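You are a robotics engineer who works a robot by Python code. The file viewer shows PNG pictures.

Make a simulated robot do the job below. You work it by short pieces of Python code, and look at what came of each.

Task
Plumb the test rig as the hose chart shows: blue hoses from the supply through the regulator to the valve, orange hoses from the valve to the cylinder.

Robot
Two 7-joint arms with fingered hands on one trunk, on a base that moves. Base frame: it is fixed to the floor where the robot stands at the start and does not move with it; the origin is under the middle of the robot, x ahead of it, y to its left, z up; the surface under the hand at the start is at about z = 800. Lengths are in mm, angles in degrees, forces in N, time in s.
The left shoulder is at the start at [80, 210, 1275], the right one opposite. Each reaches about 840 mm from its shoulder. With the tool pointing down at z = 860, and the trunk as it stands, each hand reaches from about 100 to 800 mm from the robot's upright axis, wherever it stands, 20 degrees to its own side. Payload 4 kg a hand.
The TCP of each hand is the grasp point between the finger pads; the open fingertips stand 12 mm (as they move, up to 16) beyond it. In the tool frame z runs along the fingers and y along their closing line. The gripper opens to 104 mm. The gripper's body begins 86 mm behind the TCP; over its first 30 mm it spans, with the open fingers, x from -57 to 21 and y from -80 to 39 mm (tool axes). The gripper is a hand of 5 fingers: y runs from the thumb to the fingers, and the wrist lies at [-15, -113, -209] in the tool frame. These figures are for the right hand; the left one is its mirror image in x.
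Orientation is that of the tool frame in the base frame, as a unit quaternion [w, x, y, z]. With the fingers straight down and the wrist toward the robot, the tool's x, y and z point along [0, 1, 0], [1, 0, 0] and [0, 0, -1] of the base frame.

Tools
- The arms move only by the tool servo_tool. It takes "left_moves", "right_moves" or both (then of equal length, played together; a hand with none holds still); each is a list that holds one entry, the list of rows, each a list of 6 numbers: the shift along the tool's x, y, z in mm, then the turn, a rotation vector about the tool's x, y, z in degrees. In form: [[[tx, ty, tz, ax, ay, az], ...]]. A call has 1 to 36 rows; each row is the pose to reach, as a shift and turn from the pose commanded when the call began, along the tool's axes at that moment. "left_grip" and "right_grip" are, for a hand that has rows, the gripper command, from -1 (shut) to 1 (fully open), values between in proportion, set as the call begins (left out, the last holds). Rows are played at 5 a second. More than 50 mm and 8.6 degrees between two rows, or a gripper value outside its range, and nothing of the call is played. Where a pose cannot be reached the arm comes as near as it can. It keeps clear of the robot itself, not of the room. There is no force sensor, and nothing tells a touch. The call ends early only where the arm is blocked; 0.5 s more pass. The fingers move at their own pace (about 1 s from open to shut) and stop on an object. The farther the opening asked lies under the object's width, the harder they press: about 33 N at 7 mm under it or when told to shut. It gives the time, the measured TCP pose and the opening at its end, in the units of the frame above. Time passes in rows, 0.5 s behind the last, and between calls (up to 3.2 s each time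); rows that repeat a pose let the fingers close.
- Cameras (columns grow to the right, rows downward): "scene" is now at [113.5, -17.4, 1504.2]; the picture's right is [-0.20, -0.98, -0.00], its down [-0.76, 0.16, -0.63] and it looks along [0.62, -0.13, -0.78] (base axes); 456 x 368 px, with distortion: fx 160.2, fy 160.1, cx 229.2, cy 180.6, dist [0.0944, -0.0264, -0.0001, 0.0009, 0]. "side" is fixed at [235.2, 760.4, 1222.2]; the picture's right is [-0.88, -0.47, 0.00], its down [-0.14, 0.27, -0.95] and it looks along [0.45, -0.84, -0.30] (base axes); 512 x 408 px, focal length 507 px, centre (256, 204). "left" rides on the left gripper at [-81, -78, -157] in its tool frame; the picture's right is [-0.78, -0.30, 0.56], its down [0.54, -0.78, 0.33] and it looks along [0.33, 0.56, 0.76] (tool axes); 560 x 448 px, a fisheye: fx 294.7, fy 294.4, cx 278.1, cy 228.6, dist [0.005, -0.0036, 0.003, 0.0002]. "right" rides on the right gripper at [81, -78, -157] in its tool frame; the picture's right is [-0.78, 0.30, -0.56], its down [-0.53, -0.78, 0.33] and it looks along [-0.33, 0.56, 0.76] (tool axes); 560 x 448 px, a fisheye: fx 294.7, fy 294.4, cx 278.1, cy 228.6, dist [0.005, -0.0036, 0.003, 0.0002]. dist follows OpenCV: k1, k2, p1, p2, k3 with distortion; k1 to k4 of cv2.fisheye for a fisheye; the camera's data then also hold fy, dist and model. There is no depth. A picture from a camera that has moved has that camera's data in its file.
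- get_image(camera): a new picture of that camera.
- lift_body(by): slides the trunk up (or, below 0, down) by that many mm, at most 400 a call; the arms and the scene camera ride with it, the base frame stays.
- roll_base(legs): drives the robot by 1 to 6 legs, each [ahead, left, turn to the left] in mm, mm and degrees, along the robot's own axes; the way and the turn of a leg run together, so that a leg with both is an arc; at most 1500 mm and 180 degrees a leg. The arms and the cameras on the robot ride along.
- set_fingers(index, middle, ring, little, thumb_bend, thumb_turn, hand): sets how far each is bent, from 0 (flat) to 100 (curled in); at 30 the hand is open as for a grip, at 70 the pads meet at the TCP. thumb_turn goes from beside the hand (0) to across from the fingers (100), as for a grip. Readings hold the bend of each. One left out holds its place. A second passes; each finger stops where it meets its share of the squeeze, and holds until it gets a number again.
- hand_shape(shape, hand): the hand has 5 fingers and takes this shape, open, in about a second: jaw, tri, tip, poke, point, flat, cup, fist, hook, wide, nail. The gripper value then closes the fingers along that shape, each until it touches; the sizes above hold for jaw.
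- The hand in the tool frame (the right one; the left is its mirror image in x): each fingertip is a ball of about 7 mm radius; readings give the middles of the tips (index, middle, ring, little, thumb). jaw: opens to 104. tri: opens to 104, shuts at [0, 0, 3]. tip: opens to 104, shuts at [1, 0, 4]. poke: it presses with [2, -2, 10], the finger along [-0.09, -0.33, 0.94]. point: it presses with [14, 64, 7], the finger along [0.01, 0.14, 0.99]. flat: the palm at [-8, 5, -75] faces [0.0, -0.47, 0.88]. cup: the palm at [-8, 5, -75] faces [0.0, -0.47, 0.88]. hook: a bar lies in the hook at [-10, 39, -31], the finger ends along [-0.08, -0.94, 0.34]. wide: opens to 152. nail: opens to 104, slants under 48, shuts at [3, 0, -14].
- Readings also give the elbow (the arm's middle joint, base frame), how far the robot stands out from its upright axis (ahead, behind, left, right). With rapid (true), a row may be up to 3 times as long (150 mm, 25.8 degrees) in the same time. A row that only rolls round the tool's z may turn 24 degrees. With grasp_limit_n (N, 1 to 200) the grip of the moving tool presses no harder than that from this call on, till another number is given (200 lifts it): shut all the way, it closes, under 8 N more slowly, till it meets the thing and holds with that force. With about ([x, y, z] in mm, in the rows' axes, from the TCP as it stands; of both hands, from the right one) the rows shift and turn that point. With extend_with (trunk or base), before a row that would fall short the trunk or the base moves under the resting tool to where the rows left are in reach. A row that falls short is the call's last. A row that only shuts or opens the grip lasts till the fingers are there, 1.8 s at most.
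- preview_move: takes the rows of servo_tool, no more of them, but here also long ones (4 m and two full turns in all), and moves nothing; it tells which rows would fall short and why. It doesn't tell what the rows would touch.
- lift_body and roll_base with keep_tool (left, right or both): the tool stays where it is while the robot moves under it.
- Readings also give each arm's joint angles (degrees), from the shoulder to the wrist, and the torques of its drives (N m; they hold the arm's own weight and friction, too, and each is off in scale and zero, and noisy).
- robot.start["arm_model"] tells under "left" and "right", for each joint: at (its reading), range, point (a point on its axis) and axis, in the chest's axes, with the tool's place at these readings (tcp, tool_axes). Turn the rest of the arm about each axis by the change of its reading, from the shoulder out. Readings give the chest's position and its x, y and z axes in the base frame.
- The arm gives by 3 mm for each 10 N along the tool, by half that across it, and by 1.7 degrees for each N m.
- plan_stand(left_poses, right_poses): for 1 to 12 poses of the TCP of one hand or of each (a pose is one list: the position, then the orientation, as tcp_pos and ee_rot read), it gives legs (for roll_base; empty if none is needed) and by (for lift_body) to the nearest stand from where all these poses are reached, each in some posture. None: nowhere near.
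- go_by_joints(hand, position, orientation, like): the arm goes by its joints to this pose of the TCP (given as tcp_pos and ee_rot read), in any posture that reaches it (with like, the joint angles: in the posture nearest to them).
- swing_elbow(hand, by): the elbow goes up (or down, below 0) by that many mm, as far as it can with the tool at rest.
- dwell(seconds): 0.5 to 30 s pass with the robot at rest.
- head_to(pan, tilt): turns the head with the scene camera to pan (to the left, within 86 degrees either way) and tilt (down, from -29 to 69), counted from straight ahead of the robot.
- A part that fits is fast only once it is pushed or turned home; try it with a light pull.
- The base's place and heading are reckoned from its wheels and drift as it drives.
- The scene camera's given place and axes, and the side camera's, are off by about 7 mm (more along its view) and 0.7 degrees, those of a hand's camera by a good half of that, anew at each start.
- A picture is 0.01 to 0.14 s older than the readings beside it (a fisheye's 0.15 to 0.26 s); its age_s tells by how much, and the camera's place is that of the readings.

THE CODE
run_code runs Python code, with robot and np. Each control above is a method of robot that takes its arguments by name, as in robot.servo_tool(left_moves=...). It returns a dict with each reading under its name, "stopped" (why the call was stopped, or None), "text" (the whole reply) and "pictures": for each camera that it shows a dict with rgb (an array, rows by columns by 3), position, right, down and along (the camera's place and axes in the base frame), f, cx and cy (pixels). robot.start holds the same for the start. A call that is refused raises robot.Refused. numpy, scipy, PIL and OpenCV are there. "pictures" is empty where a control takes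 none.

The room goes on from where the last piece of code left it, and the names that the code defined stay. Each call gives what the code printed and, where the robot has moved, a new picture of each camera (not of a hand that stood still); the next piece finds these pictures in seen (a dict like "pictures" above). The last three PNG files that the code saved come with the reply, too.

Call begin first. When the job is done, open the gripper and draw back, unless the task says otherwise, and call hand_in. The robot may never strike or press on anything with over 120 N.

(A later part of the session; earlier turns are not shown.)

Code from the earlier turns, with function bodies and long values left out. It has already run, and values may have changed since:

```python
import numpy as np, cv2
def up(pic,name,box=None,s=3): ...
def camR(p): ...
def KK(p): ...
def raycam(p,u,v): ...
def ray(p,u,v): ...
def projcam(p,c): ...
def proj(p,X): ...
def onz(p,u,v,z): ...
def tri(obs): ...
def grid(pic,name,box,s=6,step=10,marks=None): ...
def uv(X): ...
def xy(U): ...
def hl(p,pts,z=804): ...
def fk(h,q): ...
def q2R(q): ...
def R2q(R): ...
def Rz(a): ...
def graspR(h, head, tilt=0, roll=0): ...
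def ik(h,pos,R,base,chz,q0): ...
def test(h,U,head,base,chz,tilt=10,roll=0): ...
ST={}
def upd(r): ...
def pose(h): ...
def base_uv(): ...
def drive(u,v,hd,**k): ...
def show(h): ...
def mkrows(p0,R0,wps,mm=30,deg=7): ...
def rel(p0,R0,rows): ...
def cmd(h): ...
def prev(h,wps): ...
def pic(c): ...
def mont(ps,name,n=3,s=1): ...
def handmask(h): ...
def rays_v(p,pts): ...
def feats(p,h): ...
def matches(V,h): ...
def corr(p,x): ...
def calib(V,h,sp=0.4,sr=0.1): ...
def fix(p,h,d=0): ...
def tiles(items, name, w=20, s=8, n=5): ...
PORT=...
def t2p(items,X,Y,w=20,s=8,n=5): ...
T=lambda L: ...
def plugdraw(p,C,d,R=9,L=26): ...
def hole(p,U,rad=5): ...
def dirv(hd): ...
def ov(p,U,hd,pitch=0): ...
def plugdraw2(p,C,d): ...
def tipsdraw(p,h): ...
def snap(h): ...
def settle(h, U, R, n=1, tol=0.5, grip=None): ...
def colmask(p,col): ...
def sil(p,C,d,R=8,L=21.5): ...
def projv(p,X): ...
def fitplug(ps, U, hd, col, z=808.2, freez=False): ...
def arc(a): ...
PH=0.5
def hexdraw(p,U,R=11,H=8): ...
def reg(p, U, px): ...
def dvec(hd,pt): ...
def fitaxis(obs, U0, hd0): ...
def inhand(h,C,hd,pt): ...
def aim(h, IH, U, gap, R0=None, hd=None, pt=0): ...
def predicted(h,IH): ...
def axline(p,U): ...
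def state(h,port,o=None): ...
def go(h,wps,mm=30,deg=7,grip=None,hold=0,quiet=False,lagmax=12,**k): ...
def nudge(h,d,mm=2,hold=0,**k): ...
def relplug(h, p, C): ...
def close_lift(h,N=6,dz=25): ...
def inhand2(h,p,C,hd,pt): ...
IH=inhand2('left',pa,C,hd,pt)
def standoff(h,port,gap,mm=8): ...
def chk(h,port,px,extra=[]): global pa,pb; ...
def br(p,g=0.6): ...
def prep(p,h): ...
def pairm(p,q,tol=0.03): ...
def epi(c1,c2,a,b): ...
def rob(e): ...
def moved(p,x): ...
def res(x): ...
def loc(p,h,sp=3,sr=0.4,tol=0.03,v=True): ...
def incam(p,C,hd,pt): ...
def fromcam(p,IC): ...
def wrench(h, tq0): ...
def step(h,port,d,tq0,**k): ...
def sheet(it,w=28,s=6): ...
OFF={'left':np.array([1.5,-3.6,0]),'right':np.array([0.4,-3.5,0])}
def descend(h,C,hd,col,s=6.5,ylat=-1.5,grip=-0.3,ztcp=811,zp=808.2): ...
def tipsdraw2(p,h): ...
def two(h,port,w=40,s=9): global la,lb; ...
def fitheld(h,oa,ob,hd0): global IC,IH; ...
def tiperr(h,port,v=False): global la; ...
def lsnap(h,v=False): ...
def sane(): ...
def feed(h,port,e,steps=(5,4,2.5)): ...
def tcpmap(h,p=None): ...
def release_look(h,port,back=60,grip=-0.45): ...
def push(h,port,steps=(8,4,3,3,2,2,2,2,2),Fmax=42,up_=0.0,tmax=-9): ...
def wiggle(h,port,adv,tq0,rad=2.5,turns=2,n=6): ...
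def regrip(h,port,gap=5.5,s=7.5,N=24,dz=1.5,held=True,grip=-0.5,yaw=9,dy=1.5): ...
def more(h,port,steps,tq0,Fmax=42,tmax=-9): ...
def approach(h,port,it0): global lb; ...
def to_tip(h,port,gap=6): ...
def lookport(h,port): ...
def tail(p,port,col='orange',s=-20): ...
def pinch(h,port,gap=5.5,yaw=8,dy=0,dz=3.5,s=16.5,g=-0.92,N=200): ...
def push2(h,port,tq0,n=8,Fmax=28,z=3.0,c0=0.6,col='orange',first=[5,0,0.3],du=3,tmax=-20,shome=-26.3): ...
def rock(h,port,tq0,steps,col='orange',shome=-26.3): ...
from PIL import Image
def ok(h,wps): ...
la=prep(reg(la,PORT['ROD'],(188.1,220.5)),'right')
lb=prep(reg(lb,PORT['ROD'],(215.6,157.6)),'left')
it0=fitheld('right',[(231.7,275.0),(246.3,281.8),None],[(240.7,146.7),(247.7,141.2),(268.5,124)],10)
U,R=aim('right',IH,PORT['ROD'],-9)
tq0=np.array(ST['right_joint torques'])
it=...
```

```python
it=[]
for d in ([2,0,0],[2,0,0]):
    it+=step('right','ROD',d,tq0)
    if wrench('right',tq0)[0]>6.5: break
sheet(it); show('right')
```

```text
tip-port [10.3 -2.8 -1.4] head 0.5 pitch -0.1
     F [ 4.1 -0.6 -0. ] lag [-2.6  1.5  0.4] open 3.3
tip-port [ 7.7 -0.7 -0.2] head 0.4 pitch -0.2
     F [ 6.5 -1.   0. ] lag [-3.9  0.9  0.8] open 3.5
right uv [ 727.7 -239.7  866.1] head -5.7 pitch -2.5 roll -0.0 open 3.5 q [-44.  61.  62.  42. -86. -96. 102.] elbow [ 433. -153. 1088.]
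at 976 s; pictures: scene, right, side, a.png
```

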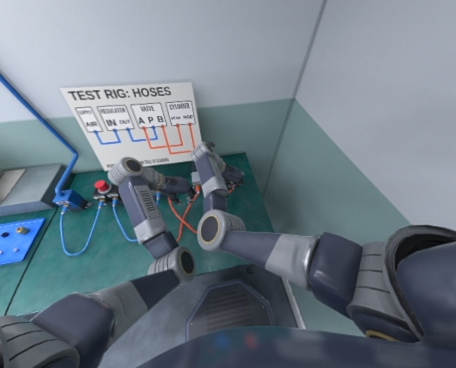

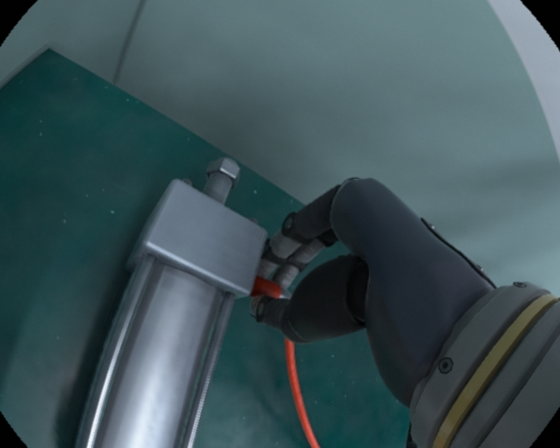

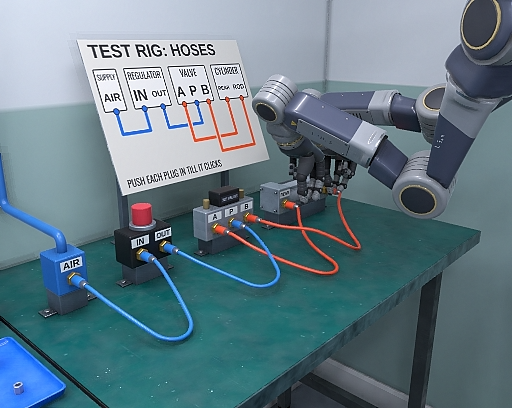

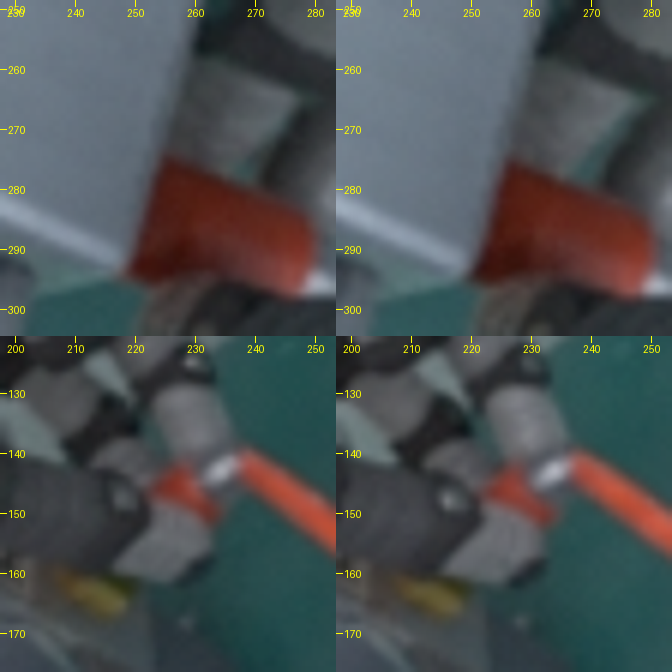

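```python
h='right'; port='ROD'; sg=-1
nudge(h,[-3.5,0,0]); nudge(h,[0,0,0],hold=3,grip=-0.5)
p,R=cmd(h); go(h,[(uv(p)+[-2,0,20],R),(uv(p)+[-42,2,45],graspR(h,PH))],mm=10,quiet=True)
upd(robot.hand_shape(shape='tip',hand=h)); nudge(h,[0,0,0],hold=3,grip=-0.5)
def rsnap(h='right'):
    p=snap(h); p['position']=p['position']+xy(OFF[h]); return p
p=rsnap(); q=lsnap('left'); Cin=PORT[port]-11*dirv(PH)
tiles([(br(p,.7),proj(p,xy(Cin)),ov(p,Cin,PH)+hexdraw(p,PORT[port])),(br(q,.7),proj(q,xy(Cin)),ov(q,Cin,PH)+hexdraw(q,PORT[port])),(br(p,.7),proj(p,xy(Cin)),[]),(br(q,.7),proj(q,xy(Cin)),[])],'a.png',w=32,s=10,n=2); print(tail(p,port),proj(p,xy(PORT[port])))
```

```text
(np.float64(-0.6500000000000545), np.float64(16.099999999999945), np.float64(-28.79999999999984)) [166.9 257.1]
at 985 s; pictures: scene, right, side, a.png
```

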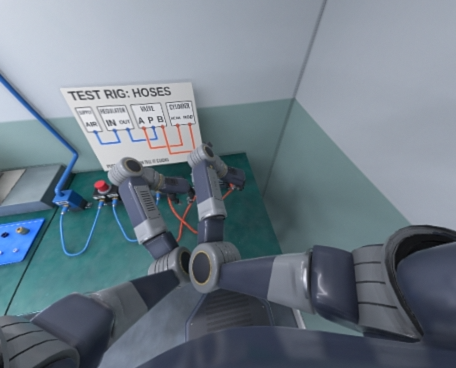

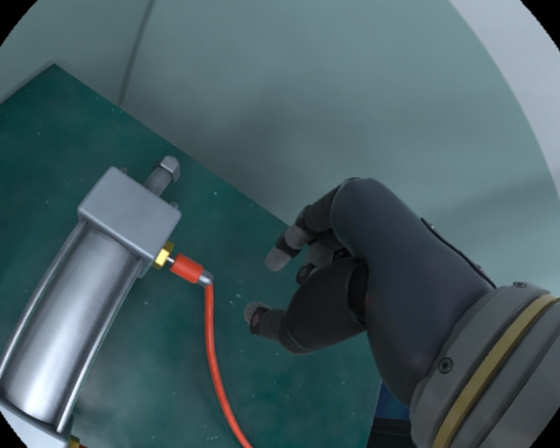

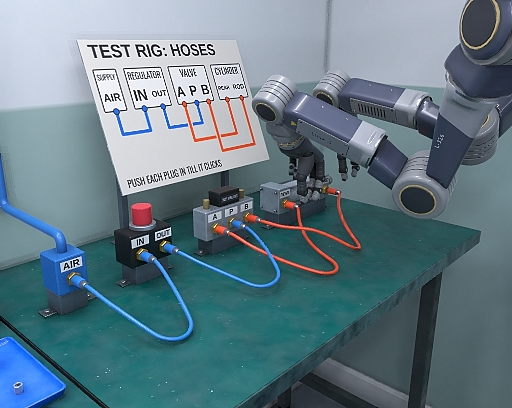

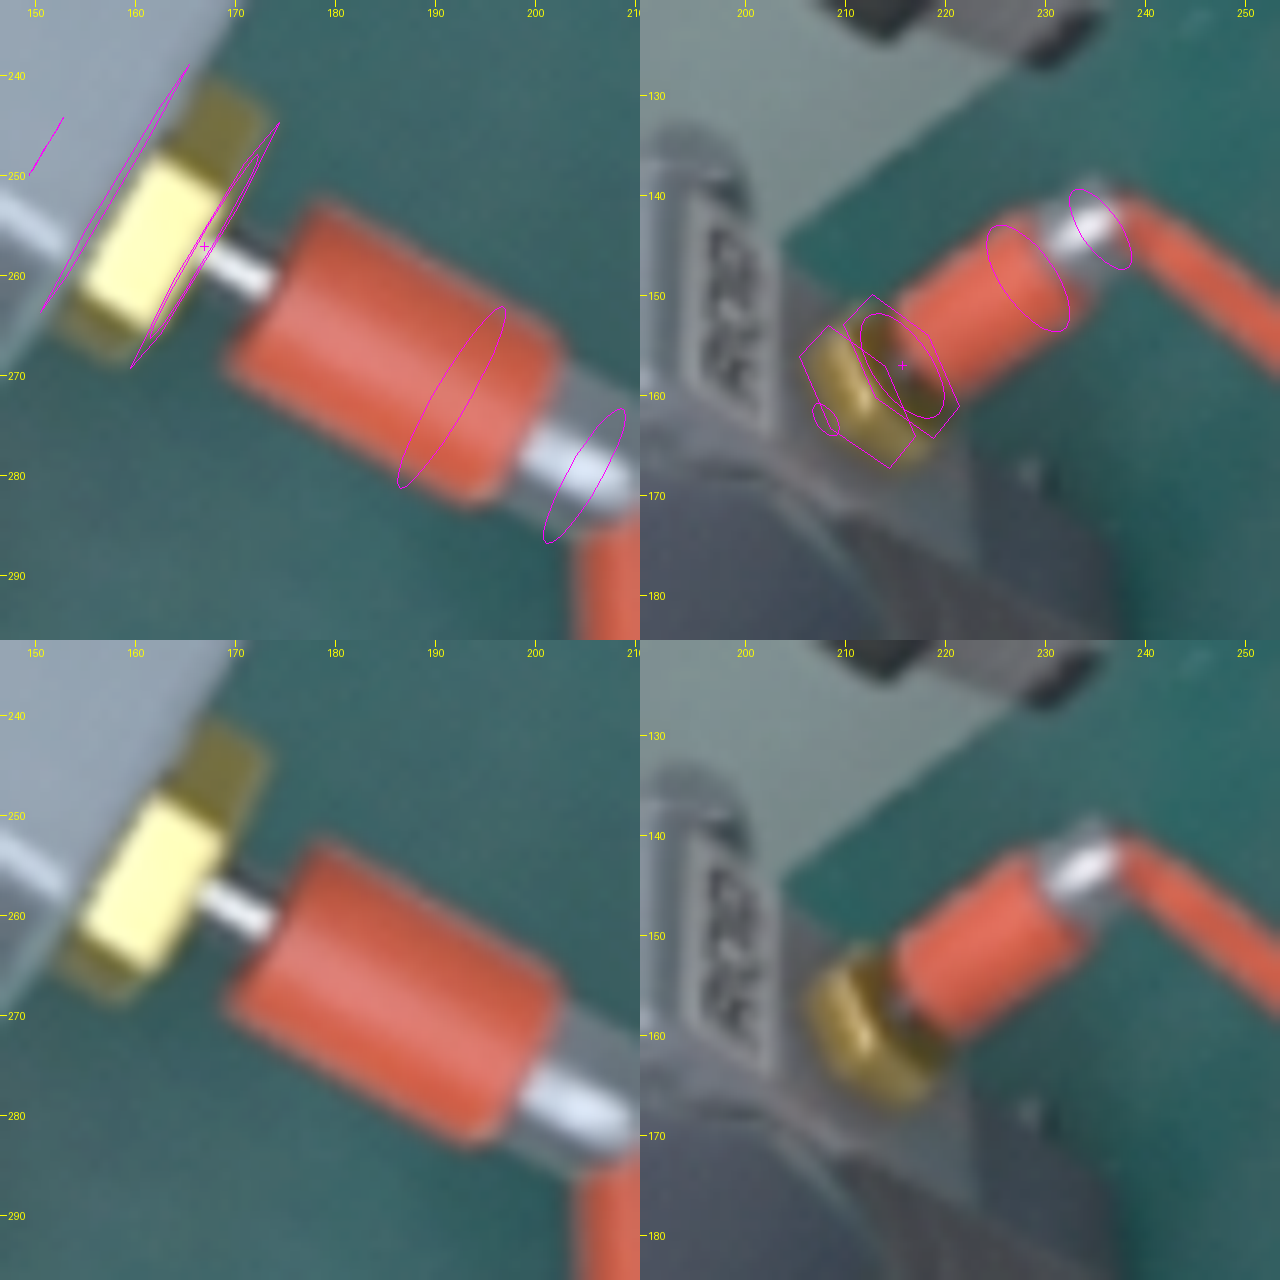

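```python
def tR(): return uv(pose('right')[0])+OFF['right']-PORT['ROD']
h='right'; port='ROD'; R=graspR(h,PH-5)
want=np.array([-5.5-11-16.0,-0.5,4.0])
go(h,[(PORT[port]+want+[0,0,22]-OFF[h],R)],mm=10,quiet=True)
go(h,[(uv(cmd(h)[0])+want-tR(),R)],mm=6,quiet=True); upd(robot.dwell(seconds=0.5)); print(tR()-want)
if np.abs(tR()-want).max()>0.9: nudge(h,(want-tR())*0.6); upd(robot.dwell(seconds=0.5)); print(tR()-want)
p1=rsnap(); print('before',tail(p1,port))
nudge(h,[0,0,0],hold=5,grip=-1,grasp_limit_n=22); p=rsnap(); print([ST[h+'_fingertips'][i] for i in (0,4)],ST[h+'_opening'],tR(),tail(p,port))
tq0=np.array(ST[h+'_joint torques']); q=lsnap('left')
tiles([(br(c,.7),proj(c,xy(PORT[port]-[26,0,0])),[axline(c,PORT[port])]) for c in (p1,p,q)],'a.png',w=32,s=7,n=3)
```

```text
[ 1.4 -1.1 -0. ]
[-0.3 -0.  -2.2]
before (np.float64(1.14999999999994), np.float64(15.499999999999947), np.float64(-28.599999999999838))
[[1.7, 9.7, 4.1], [0.2, -9.4, 3.3]] 4.3 [-33.   -0.7   2. ] (np.float64(3.0999999999999313), np.float64(15.199999999999944), np.float64(-28.599999999999838))
at 993 s; pictures: scene, right, side, a.png
```

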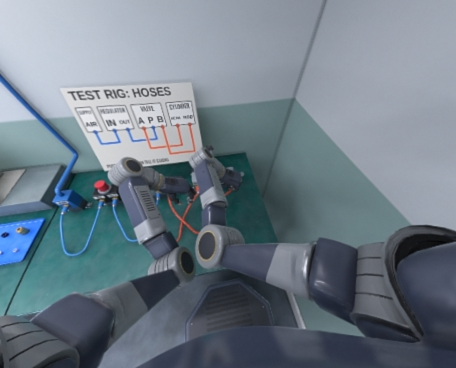

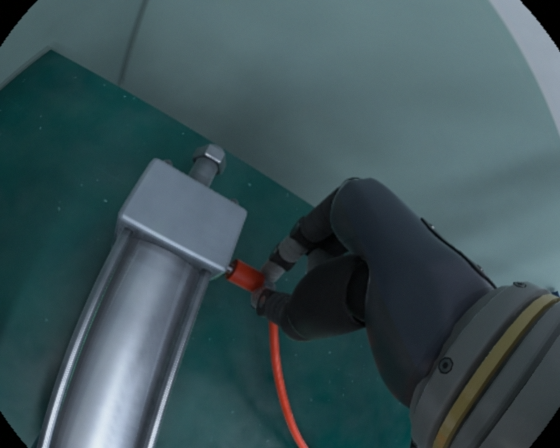

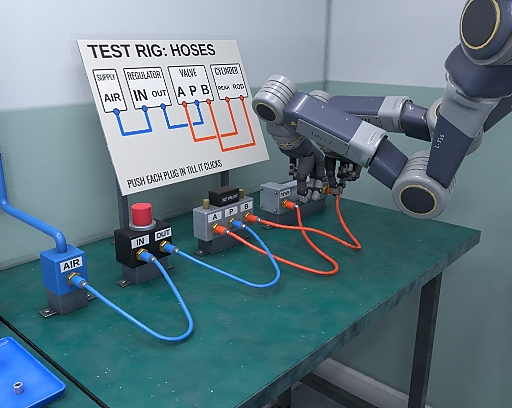

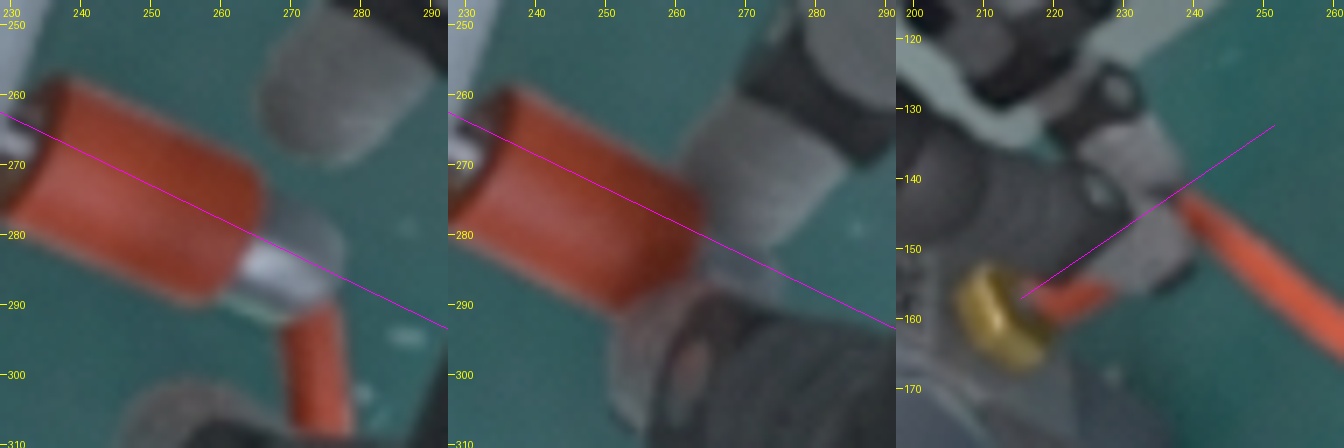

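```python
import cv2, io, contextlib
CP=(224,274); XC=uv(onz(p1,*CP,884)); print(XC)
TP=cv2.resize(p1['rgb'][CP[1]-16:CP[1]+7,CP[0]-16:CP[0]+3].astype(np.float32).mean(2),None,fx=4,fy=4,interpolation=cv2.INTER_CUBIC)
def pinR():
    p=rsnap(); c=proj(p,xy(XC)); x0,y0=int(round(c[0]))-16-7,int(round(c[1]))-16-7
    I=cv2.resize(p['rgb'][y0:y0+23+14,x0:x0+19+14].astype(np.float32).mean(2),None,fx=4,fy=4,interpolation=cv2.INTER_CUBIC)
    m=cv2.matchTemplate(I,TP,cv2.TM_CCOEFF_NORMED); _,mx,_,l=cv2.minMaxLoc(m); px=(x0+l[0]/4+16,y0+l[1]/4+16)
    with contextlib.redirect_stdout(io.StringIO()): q=reg(p,XC,px)
    return q,mx,uv(q['position']-p['position'])
def stepR(d,tq0):
    nudge('right',d,mm=3); p,mx,sh=pinR(); t=tcpmap('right',p)[0]-PORT['ROD']; F=wrench('right',tq0); r=tail(p,'ROD')
    print('d',np.round(d,1),'m %.2f'%mx,sh,'t',t,'F',F,'tail',None if r is None else np.round(r,1),[ST['right_fingertips'][i] for i in (0,4)],ST['right_opening'])
    return p,t,F,r
it=[]; d=[5,0,0.3]; c0=1.15
for k in range(5):
    p,t,F,r=stepR(d,tq0); it.append((br(p,.7),proj(p,xy(PORT['ROD']-[26,0,0])),[axline(p,PORT['ROD'])]))
    if r is None or r[2]>-25 or t[0]>-20 or F[0]>26: print('end'); break
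    e=r[0]-c0; d=[3.5,float(np.clip(-1.1*e,-0.5,2.2)),float(np.clip((2.3-t[2])*0.6+0.2,-1,1.2))]
tiles(it,'a.png',w=28,s=7,n=3)
```

```text
[ 752.8 -217.3  884. ]
d [5.  0.  0.3] m 0.99 [ 0.8  1.1 -0.7] t [-30.    1.3   3.4] F [6.5 0.9 0.2] tail [  2.1  15.  -27.9] [[1.7, 9.7, 4.1], [-1.0, -8.9, 2.8]] 3.8
d [ 3.5 -0.5 -0.5] m 0.99 [ 0.8  1.4 -0.8] t [-28.7  -0.3   2. ] F [10.7  0.9  0.3] tail [  1.   14.9 -26.8] [[1.7, 9.7, 4.1], [-1.9, -8.7, 2.0]] 3.7
d [3.5 0.1 0.4] m 0.99 [ 0.7  0.7 -0.6] t [-27.3  -0.1   2.4] F [15.7  1.6 -0.3] tail [  0.6  15.1 -26.7] [[0.6, 10.6, 4.2], [-3.4, -8.4, 2.4]] 3.9
d [3.5 0.6 0.1] m 0.98 [ 0.8  0.9 -0.7] t [-22.9   0.6   3.9] F [16.1  2.   0.2] tail [ -1.1  11.6 -23. ] [[0.6, 10.6, 4.2], [-3.4, -8.4, 2.4]] 3.8
end
at 998 s; pictures: scene, right, side, a.png
```

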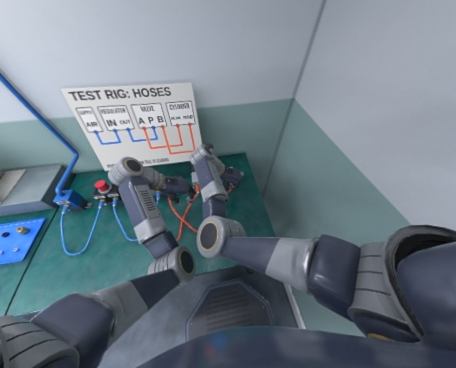

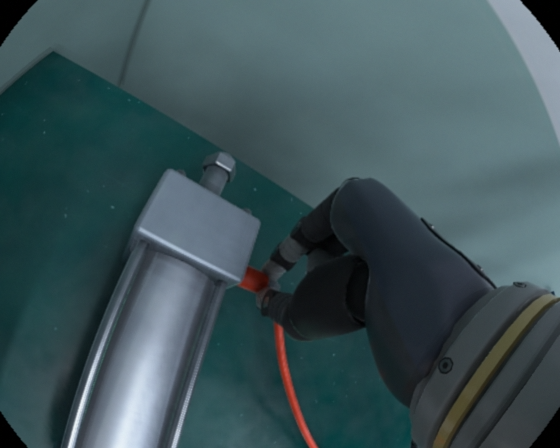

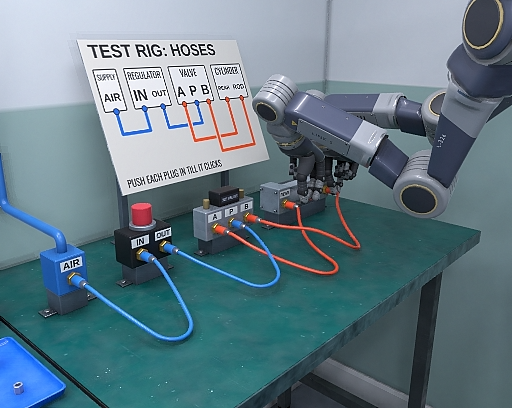

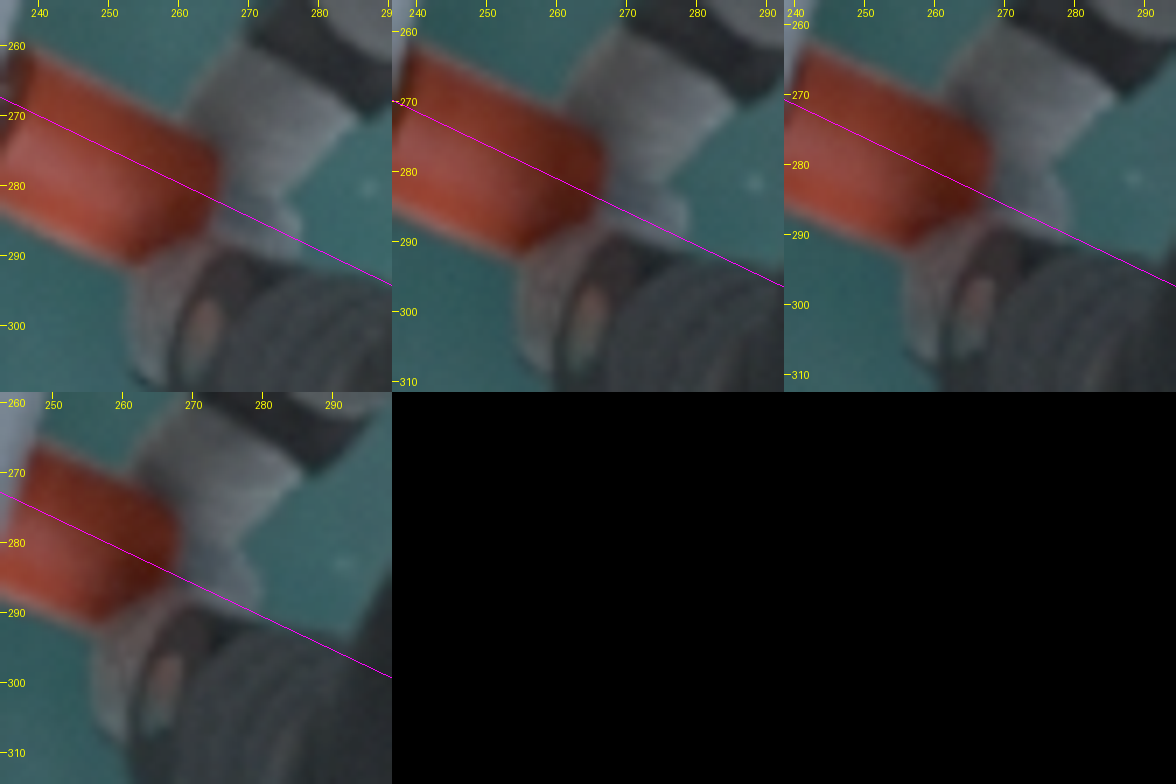

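```python
stepR([3,0.5,0],tq0)
lag=uv(pose('right')[0]-cmd('right')[0]); print(lag)
nudge('right',[lag[0]-0.5,-0.5,0],mm=4); print(wrench('right',tq0))
nudge('right',[0,0,0],hold=3,grip=-0.5)
p,R=cmd('right'); go('right',[(uv(p)+[-1,0,20],R),(uv(p)+[-38,2,32],graspR('right',PH))],mm=10,quiet=True)
p=rsnap(); q=lsnap('left'); Cin=PORT[port]-11*dirv(PH)
tiles([(br(p,.7),proj(p,xy(Cin)),ov(p,Cin,PH)+hexdraw(p,PORT[port])),(br(q,.7),proj(q,xy(Cin)),ov(q,Cin,PH)+hexdraw(q,PORT[port])),(br(p,.7),proj(p,xy(Cin)),[]),(br(q,.7),proj(q,xy(Cin)),[])],'a.png',w=32,s=10,n=2); print(tail(p,port,s=-14))
```

```text
d [3.  0.5 0. ] m 0.98 [ 0.5  0.4 -0.4] t [-22.3   0.6   3.9] F [20.   2.   0.4] tail [ -1.2  11.2 -22.7] [[1.1, 10.9, 5.2], [-3.4, -8.4, 2.4]] 3.5
[-11.4   1.    1.5]
[2.4 1.3 0.1]
(np.float64(1.14999999999994), np.float64(16.299999999999944), np.float64(-21.79999999999974))
at 1004 s; pictures: scene, right, side, a.png
```

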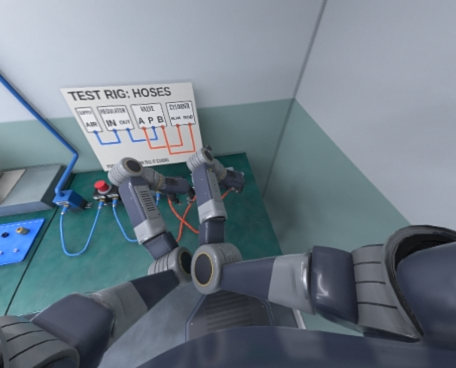

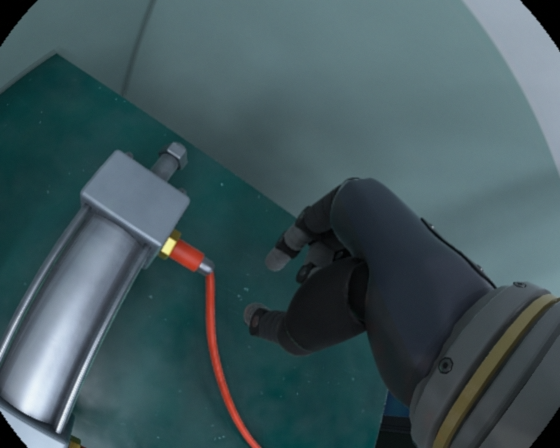

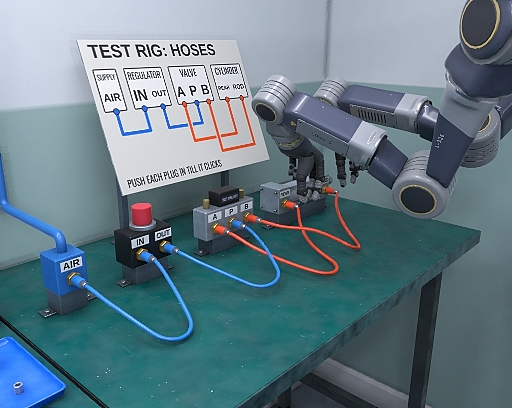

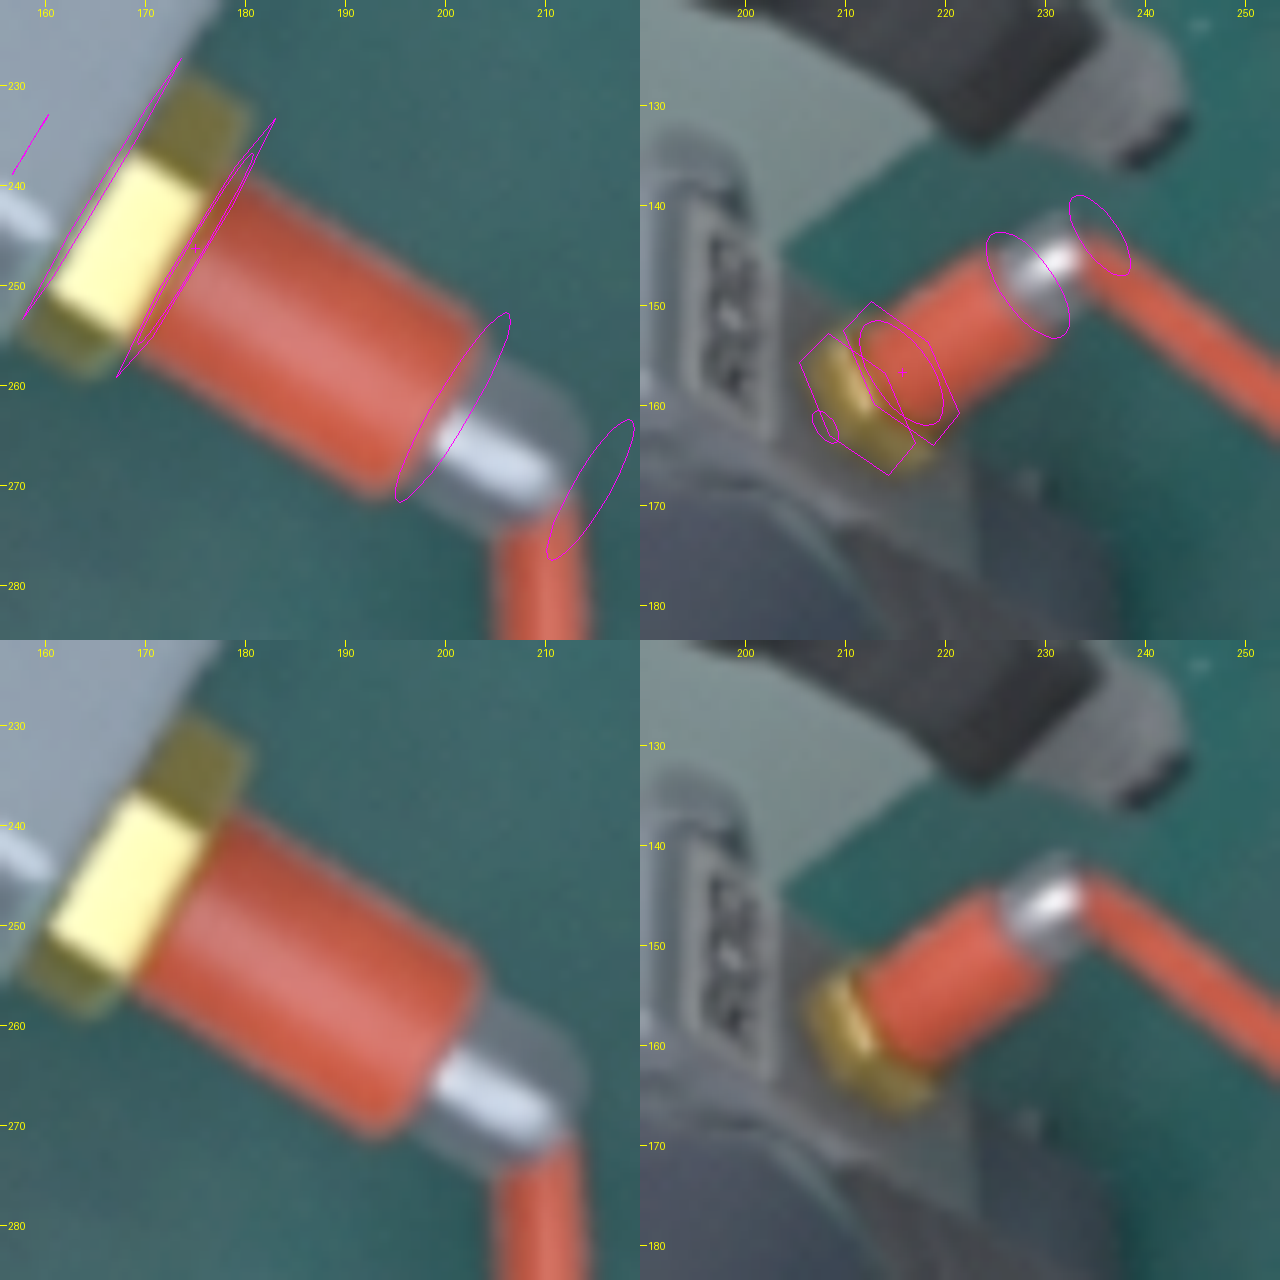

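```python
w=[([640,-270,940],graspR('right',20)),([570,-370,960],graspR('right',90))]; print(ok('right',w)); go('right',w,mm=25,deg=6)
w=[([630,0,940],graspR('left',-140)),([640,0,940],graspR('left',-60)),([675,-60,905],graspR('left',0))]; print(ok('left',w)); go('left',w,mm=25,deg=7,grip=-0.5)
chk=[]
def inspect_ports(v,names):
    w=[([675,v,903],graspR('left',0))]; r=ok('left',w); assert r.startswith('every'),r
    go('left',w,mm=25,quiet=True); p=lsnap('left')
    for n in names: chk.append((n,p))
inspect_ports(-60,['REAR']); inspect_ports(75,['B','P']); inspect_ports(150,['A']); inspect_ports(290,['OUT']); inspect_ports(335,['IN']); inspect_ports(455,['AIR'])
tiles([(br(p,.8),proj(p,xy(PORT[n]-[8,0,0])),[]) for n,p in chk],'a.png',w=26,s=7,n=4); print([n for n,p in chk])
```

```text
every row is in reach
right uv [ 568.4 -369.9  960.7] head 90.4 pitch -0.1 roll 0.1 open 27.2 q [-64.  16.  82. 132.  -2. -99. -24.] elbow [ 281. -262.  957.]
   lag [-1.6  0.1  0.7] [-0.1 -0.1  0.4]
every row is in reach
left uv [675.1 -58.1 905.2] head 0.1 pitch -0.1 roll 0.2 open 25.8 q [ -59.   52.   55.   65.  -79. -104.   93.] elbow [ 371. -132. 1052.]
   lag [0.1 1.9 0.2] [0.2 0.1 0.1]
['REAR', 'B', 'P', 'A', 'OUT', 'IN', 'AIR']
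at 1026 s; pictures: scene, right, left, side, a.png
```

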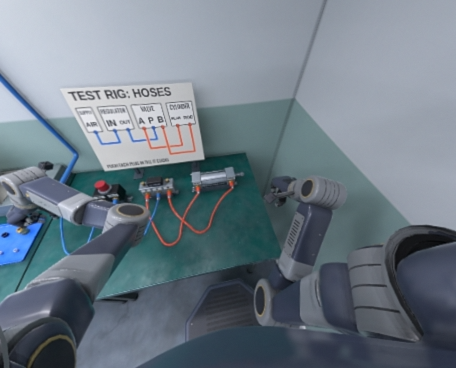

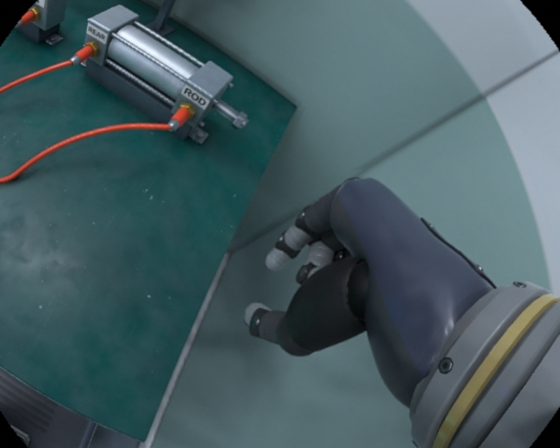

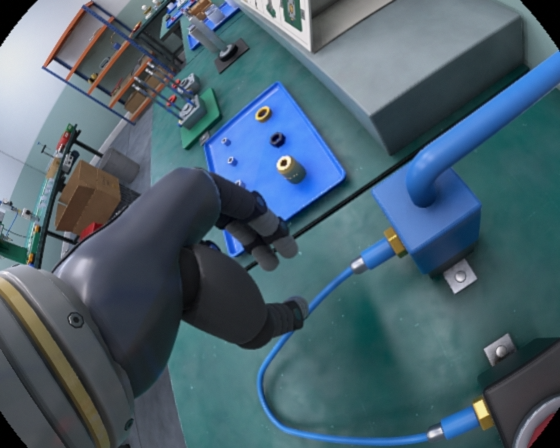

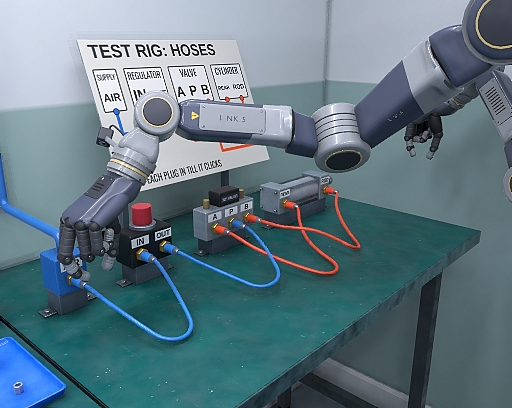

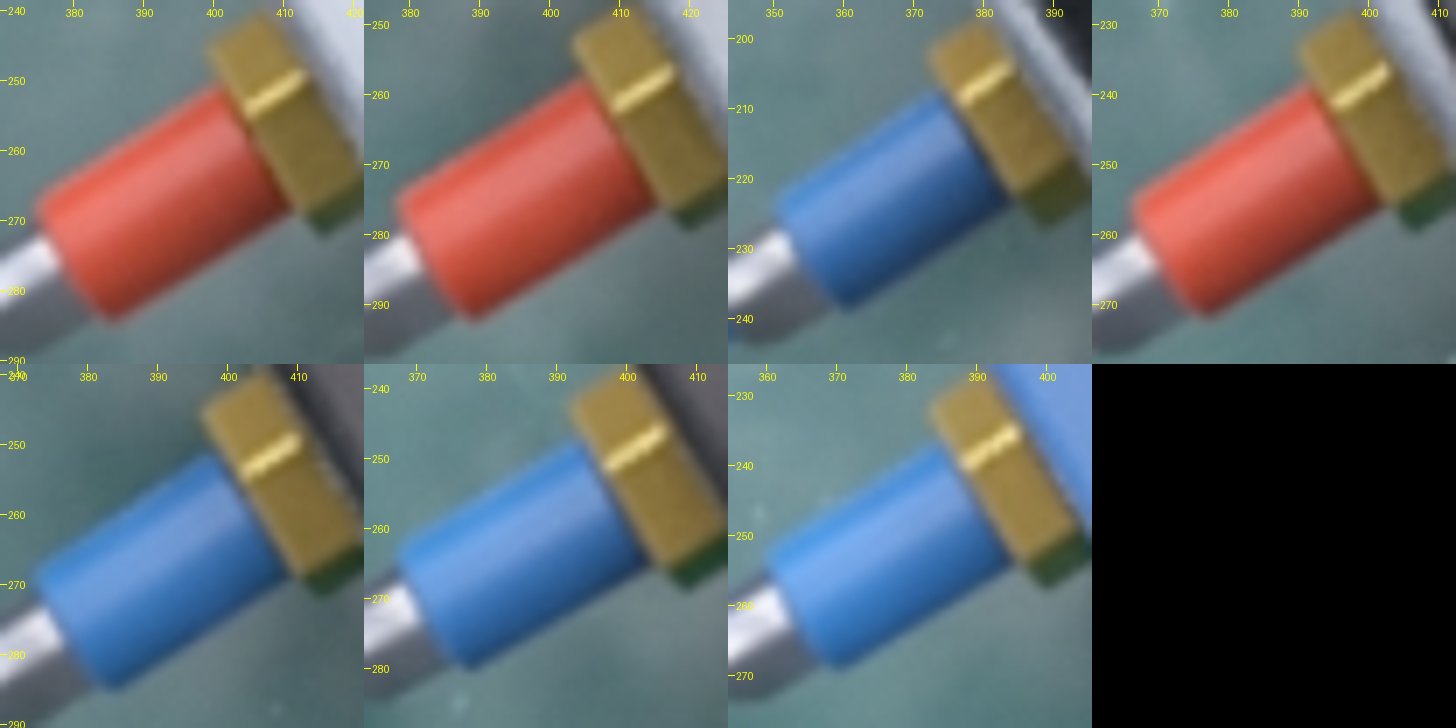

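```python
w=[([650,440,960],graspR('left',-15)),([560,330,1000],graspR('left',-90))]; print(ok('left',w)); go('left',w,mm=25,deg=7)
w=[([550,-370,1000],graspR('right',90))]; print(ok('right',w)); go('right',w,mm=20)
for h in ('left','right'):
    upd(robot.hand_shape(shape='jaw',hand=h)); nudge(h,[0,0,0],hold=3,grip=1,grasp_limit_n=200)
upd(robot.dwell(seconds=3)); show('left'); show('right')
s_=pic('side'); c_=pic('scene')
Image.fromarray(s_['rgb'][20:360,20:420]).resize((1400,1190),Image.LANCZOS).save('a.png')
Image.fromarray(c_['rgb'][75:275,30:290]).resize((1300,1000),Image.LANCZOS).save('b.png')
```

```text
every row is in reach
left uv [ 560.5  330.2 1002.2] head -90.1 pitch -0.3 roll 0.1 open 25.8 q [   5.   62.   75.  106.  -25. -114.  -88.] elbow [ 524.   81. 1093.]
   lag [0.5 0.2 2.2] [ 0.3 -0.2 -0.1]
every row is in reach
right uv [ 548.5 -368.8 1002.4] head 90.0 pitch -0.2 roll 0.0 open 27.2 q [ -50.   26.   69.  138.  -10. -112.  -32.] elbow [ 327. -241.  970.]
   lag [-1.5  1.2  2.4] [-0.2  0.   0. ]
left uv [ 560.8  332.3 1001.4] head -90.0 pitch -0.3 roll -0.0 open 97.2 q [   5.   62.   75.  106.  -25. -114.  -87.] elbow [ 524.   81. 1093.]
right uv [ 548.6 -368.8 1002.1] head 90.0 pitch -0.0 roll -0.2 open 97.4 q [ -50.   26.   69.  138.  -10. -111.  -32.] elbow [ 327. -241.  970.]
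at 1039 s; pictures: scene, right, left, side, a.png, b.png
```

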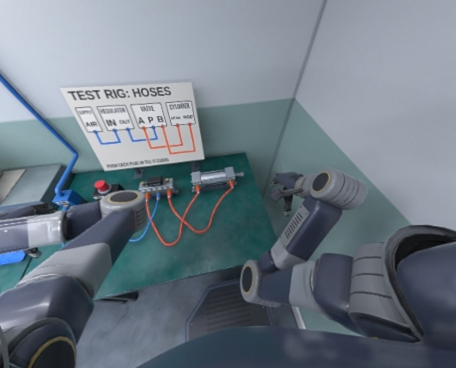

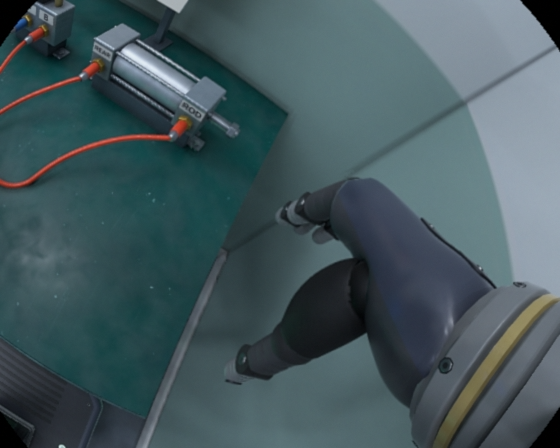

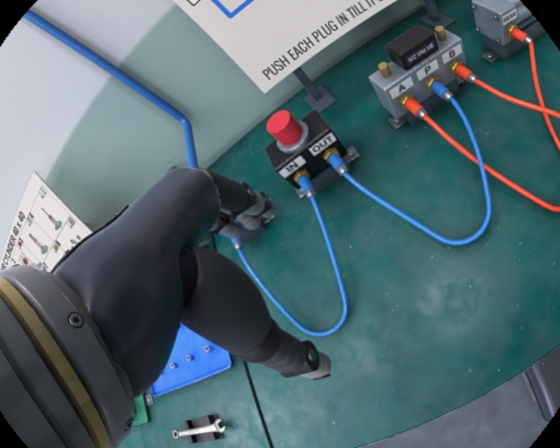

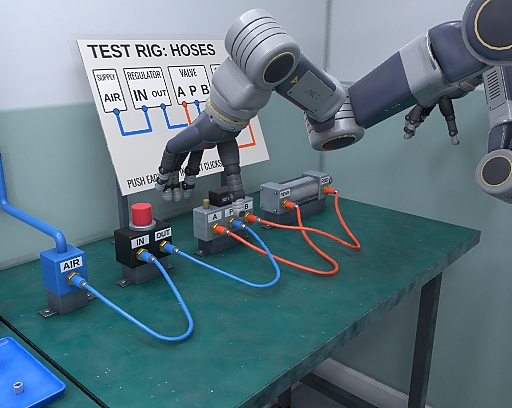

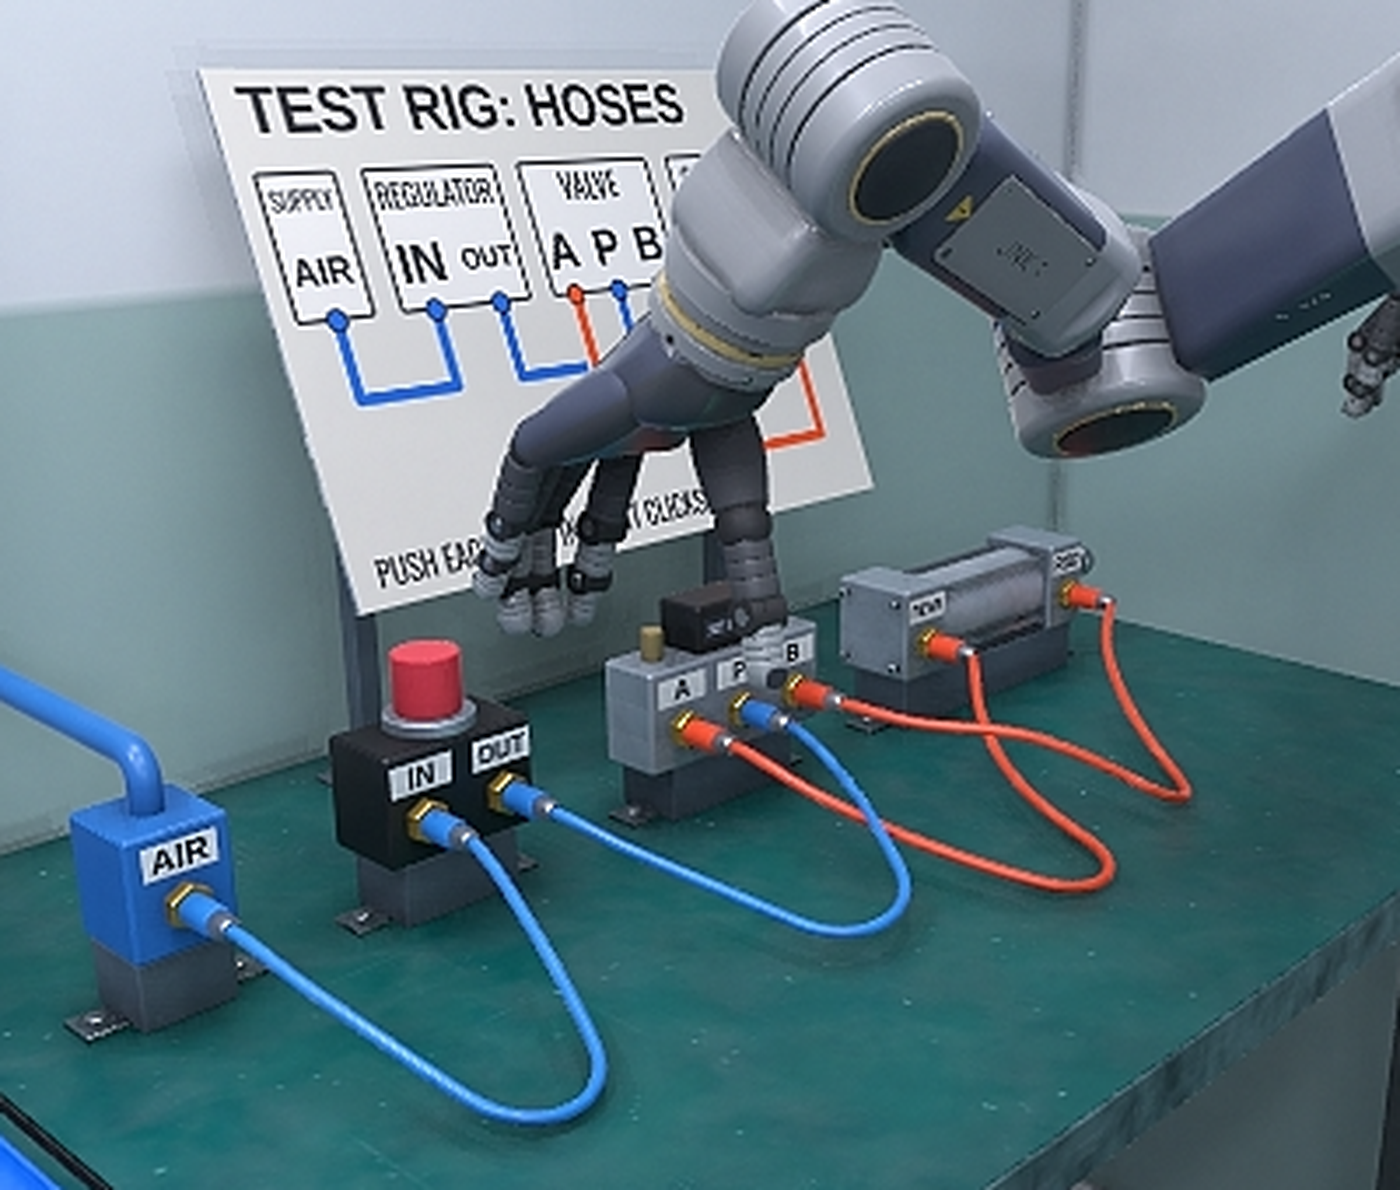

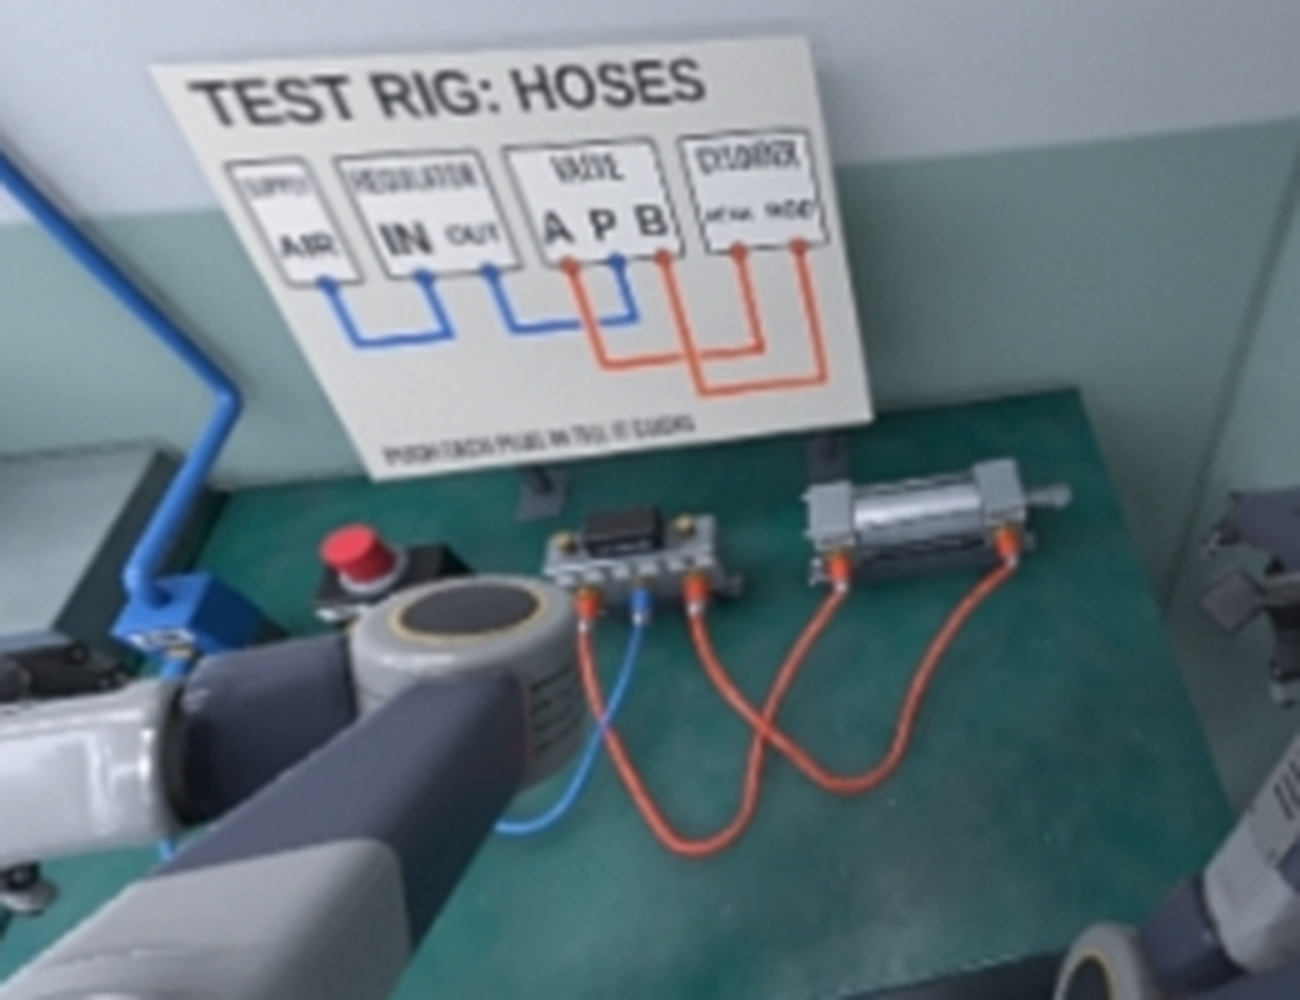

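Request:
hand_in()

```text
Handed in.
```

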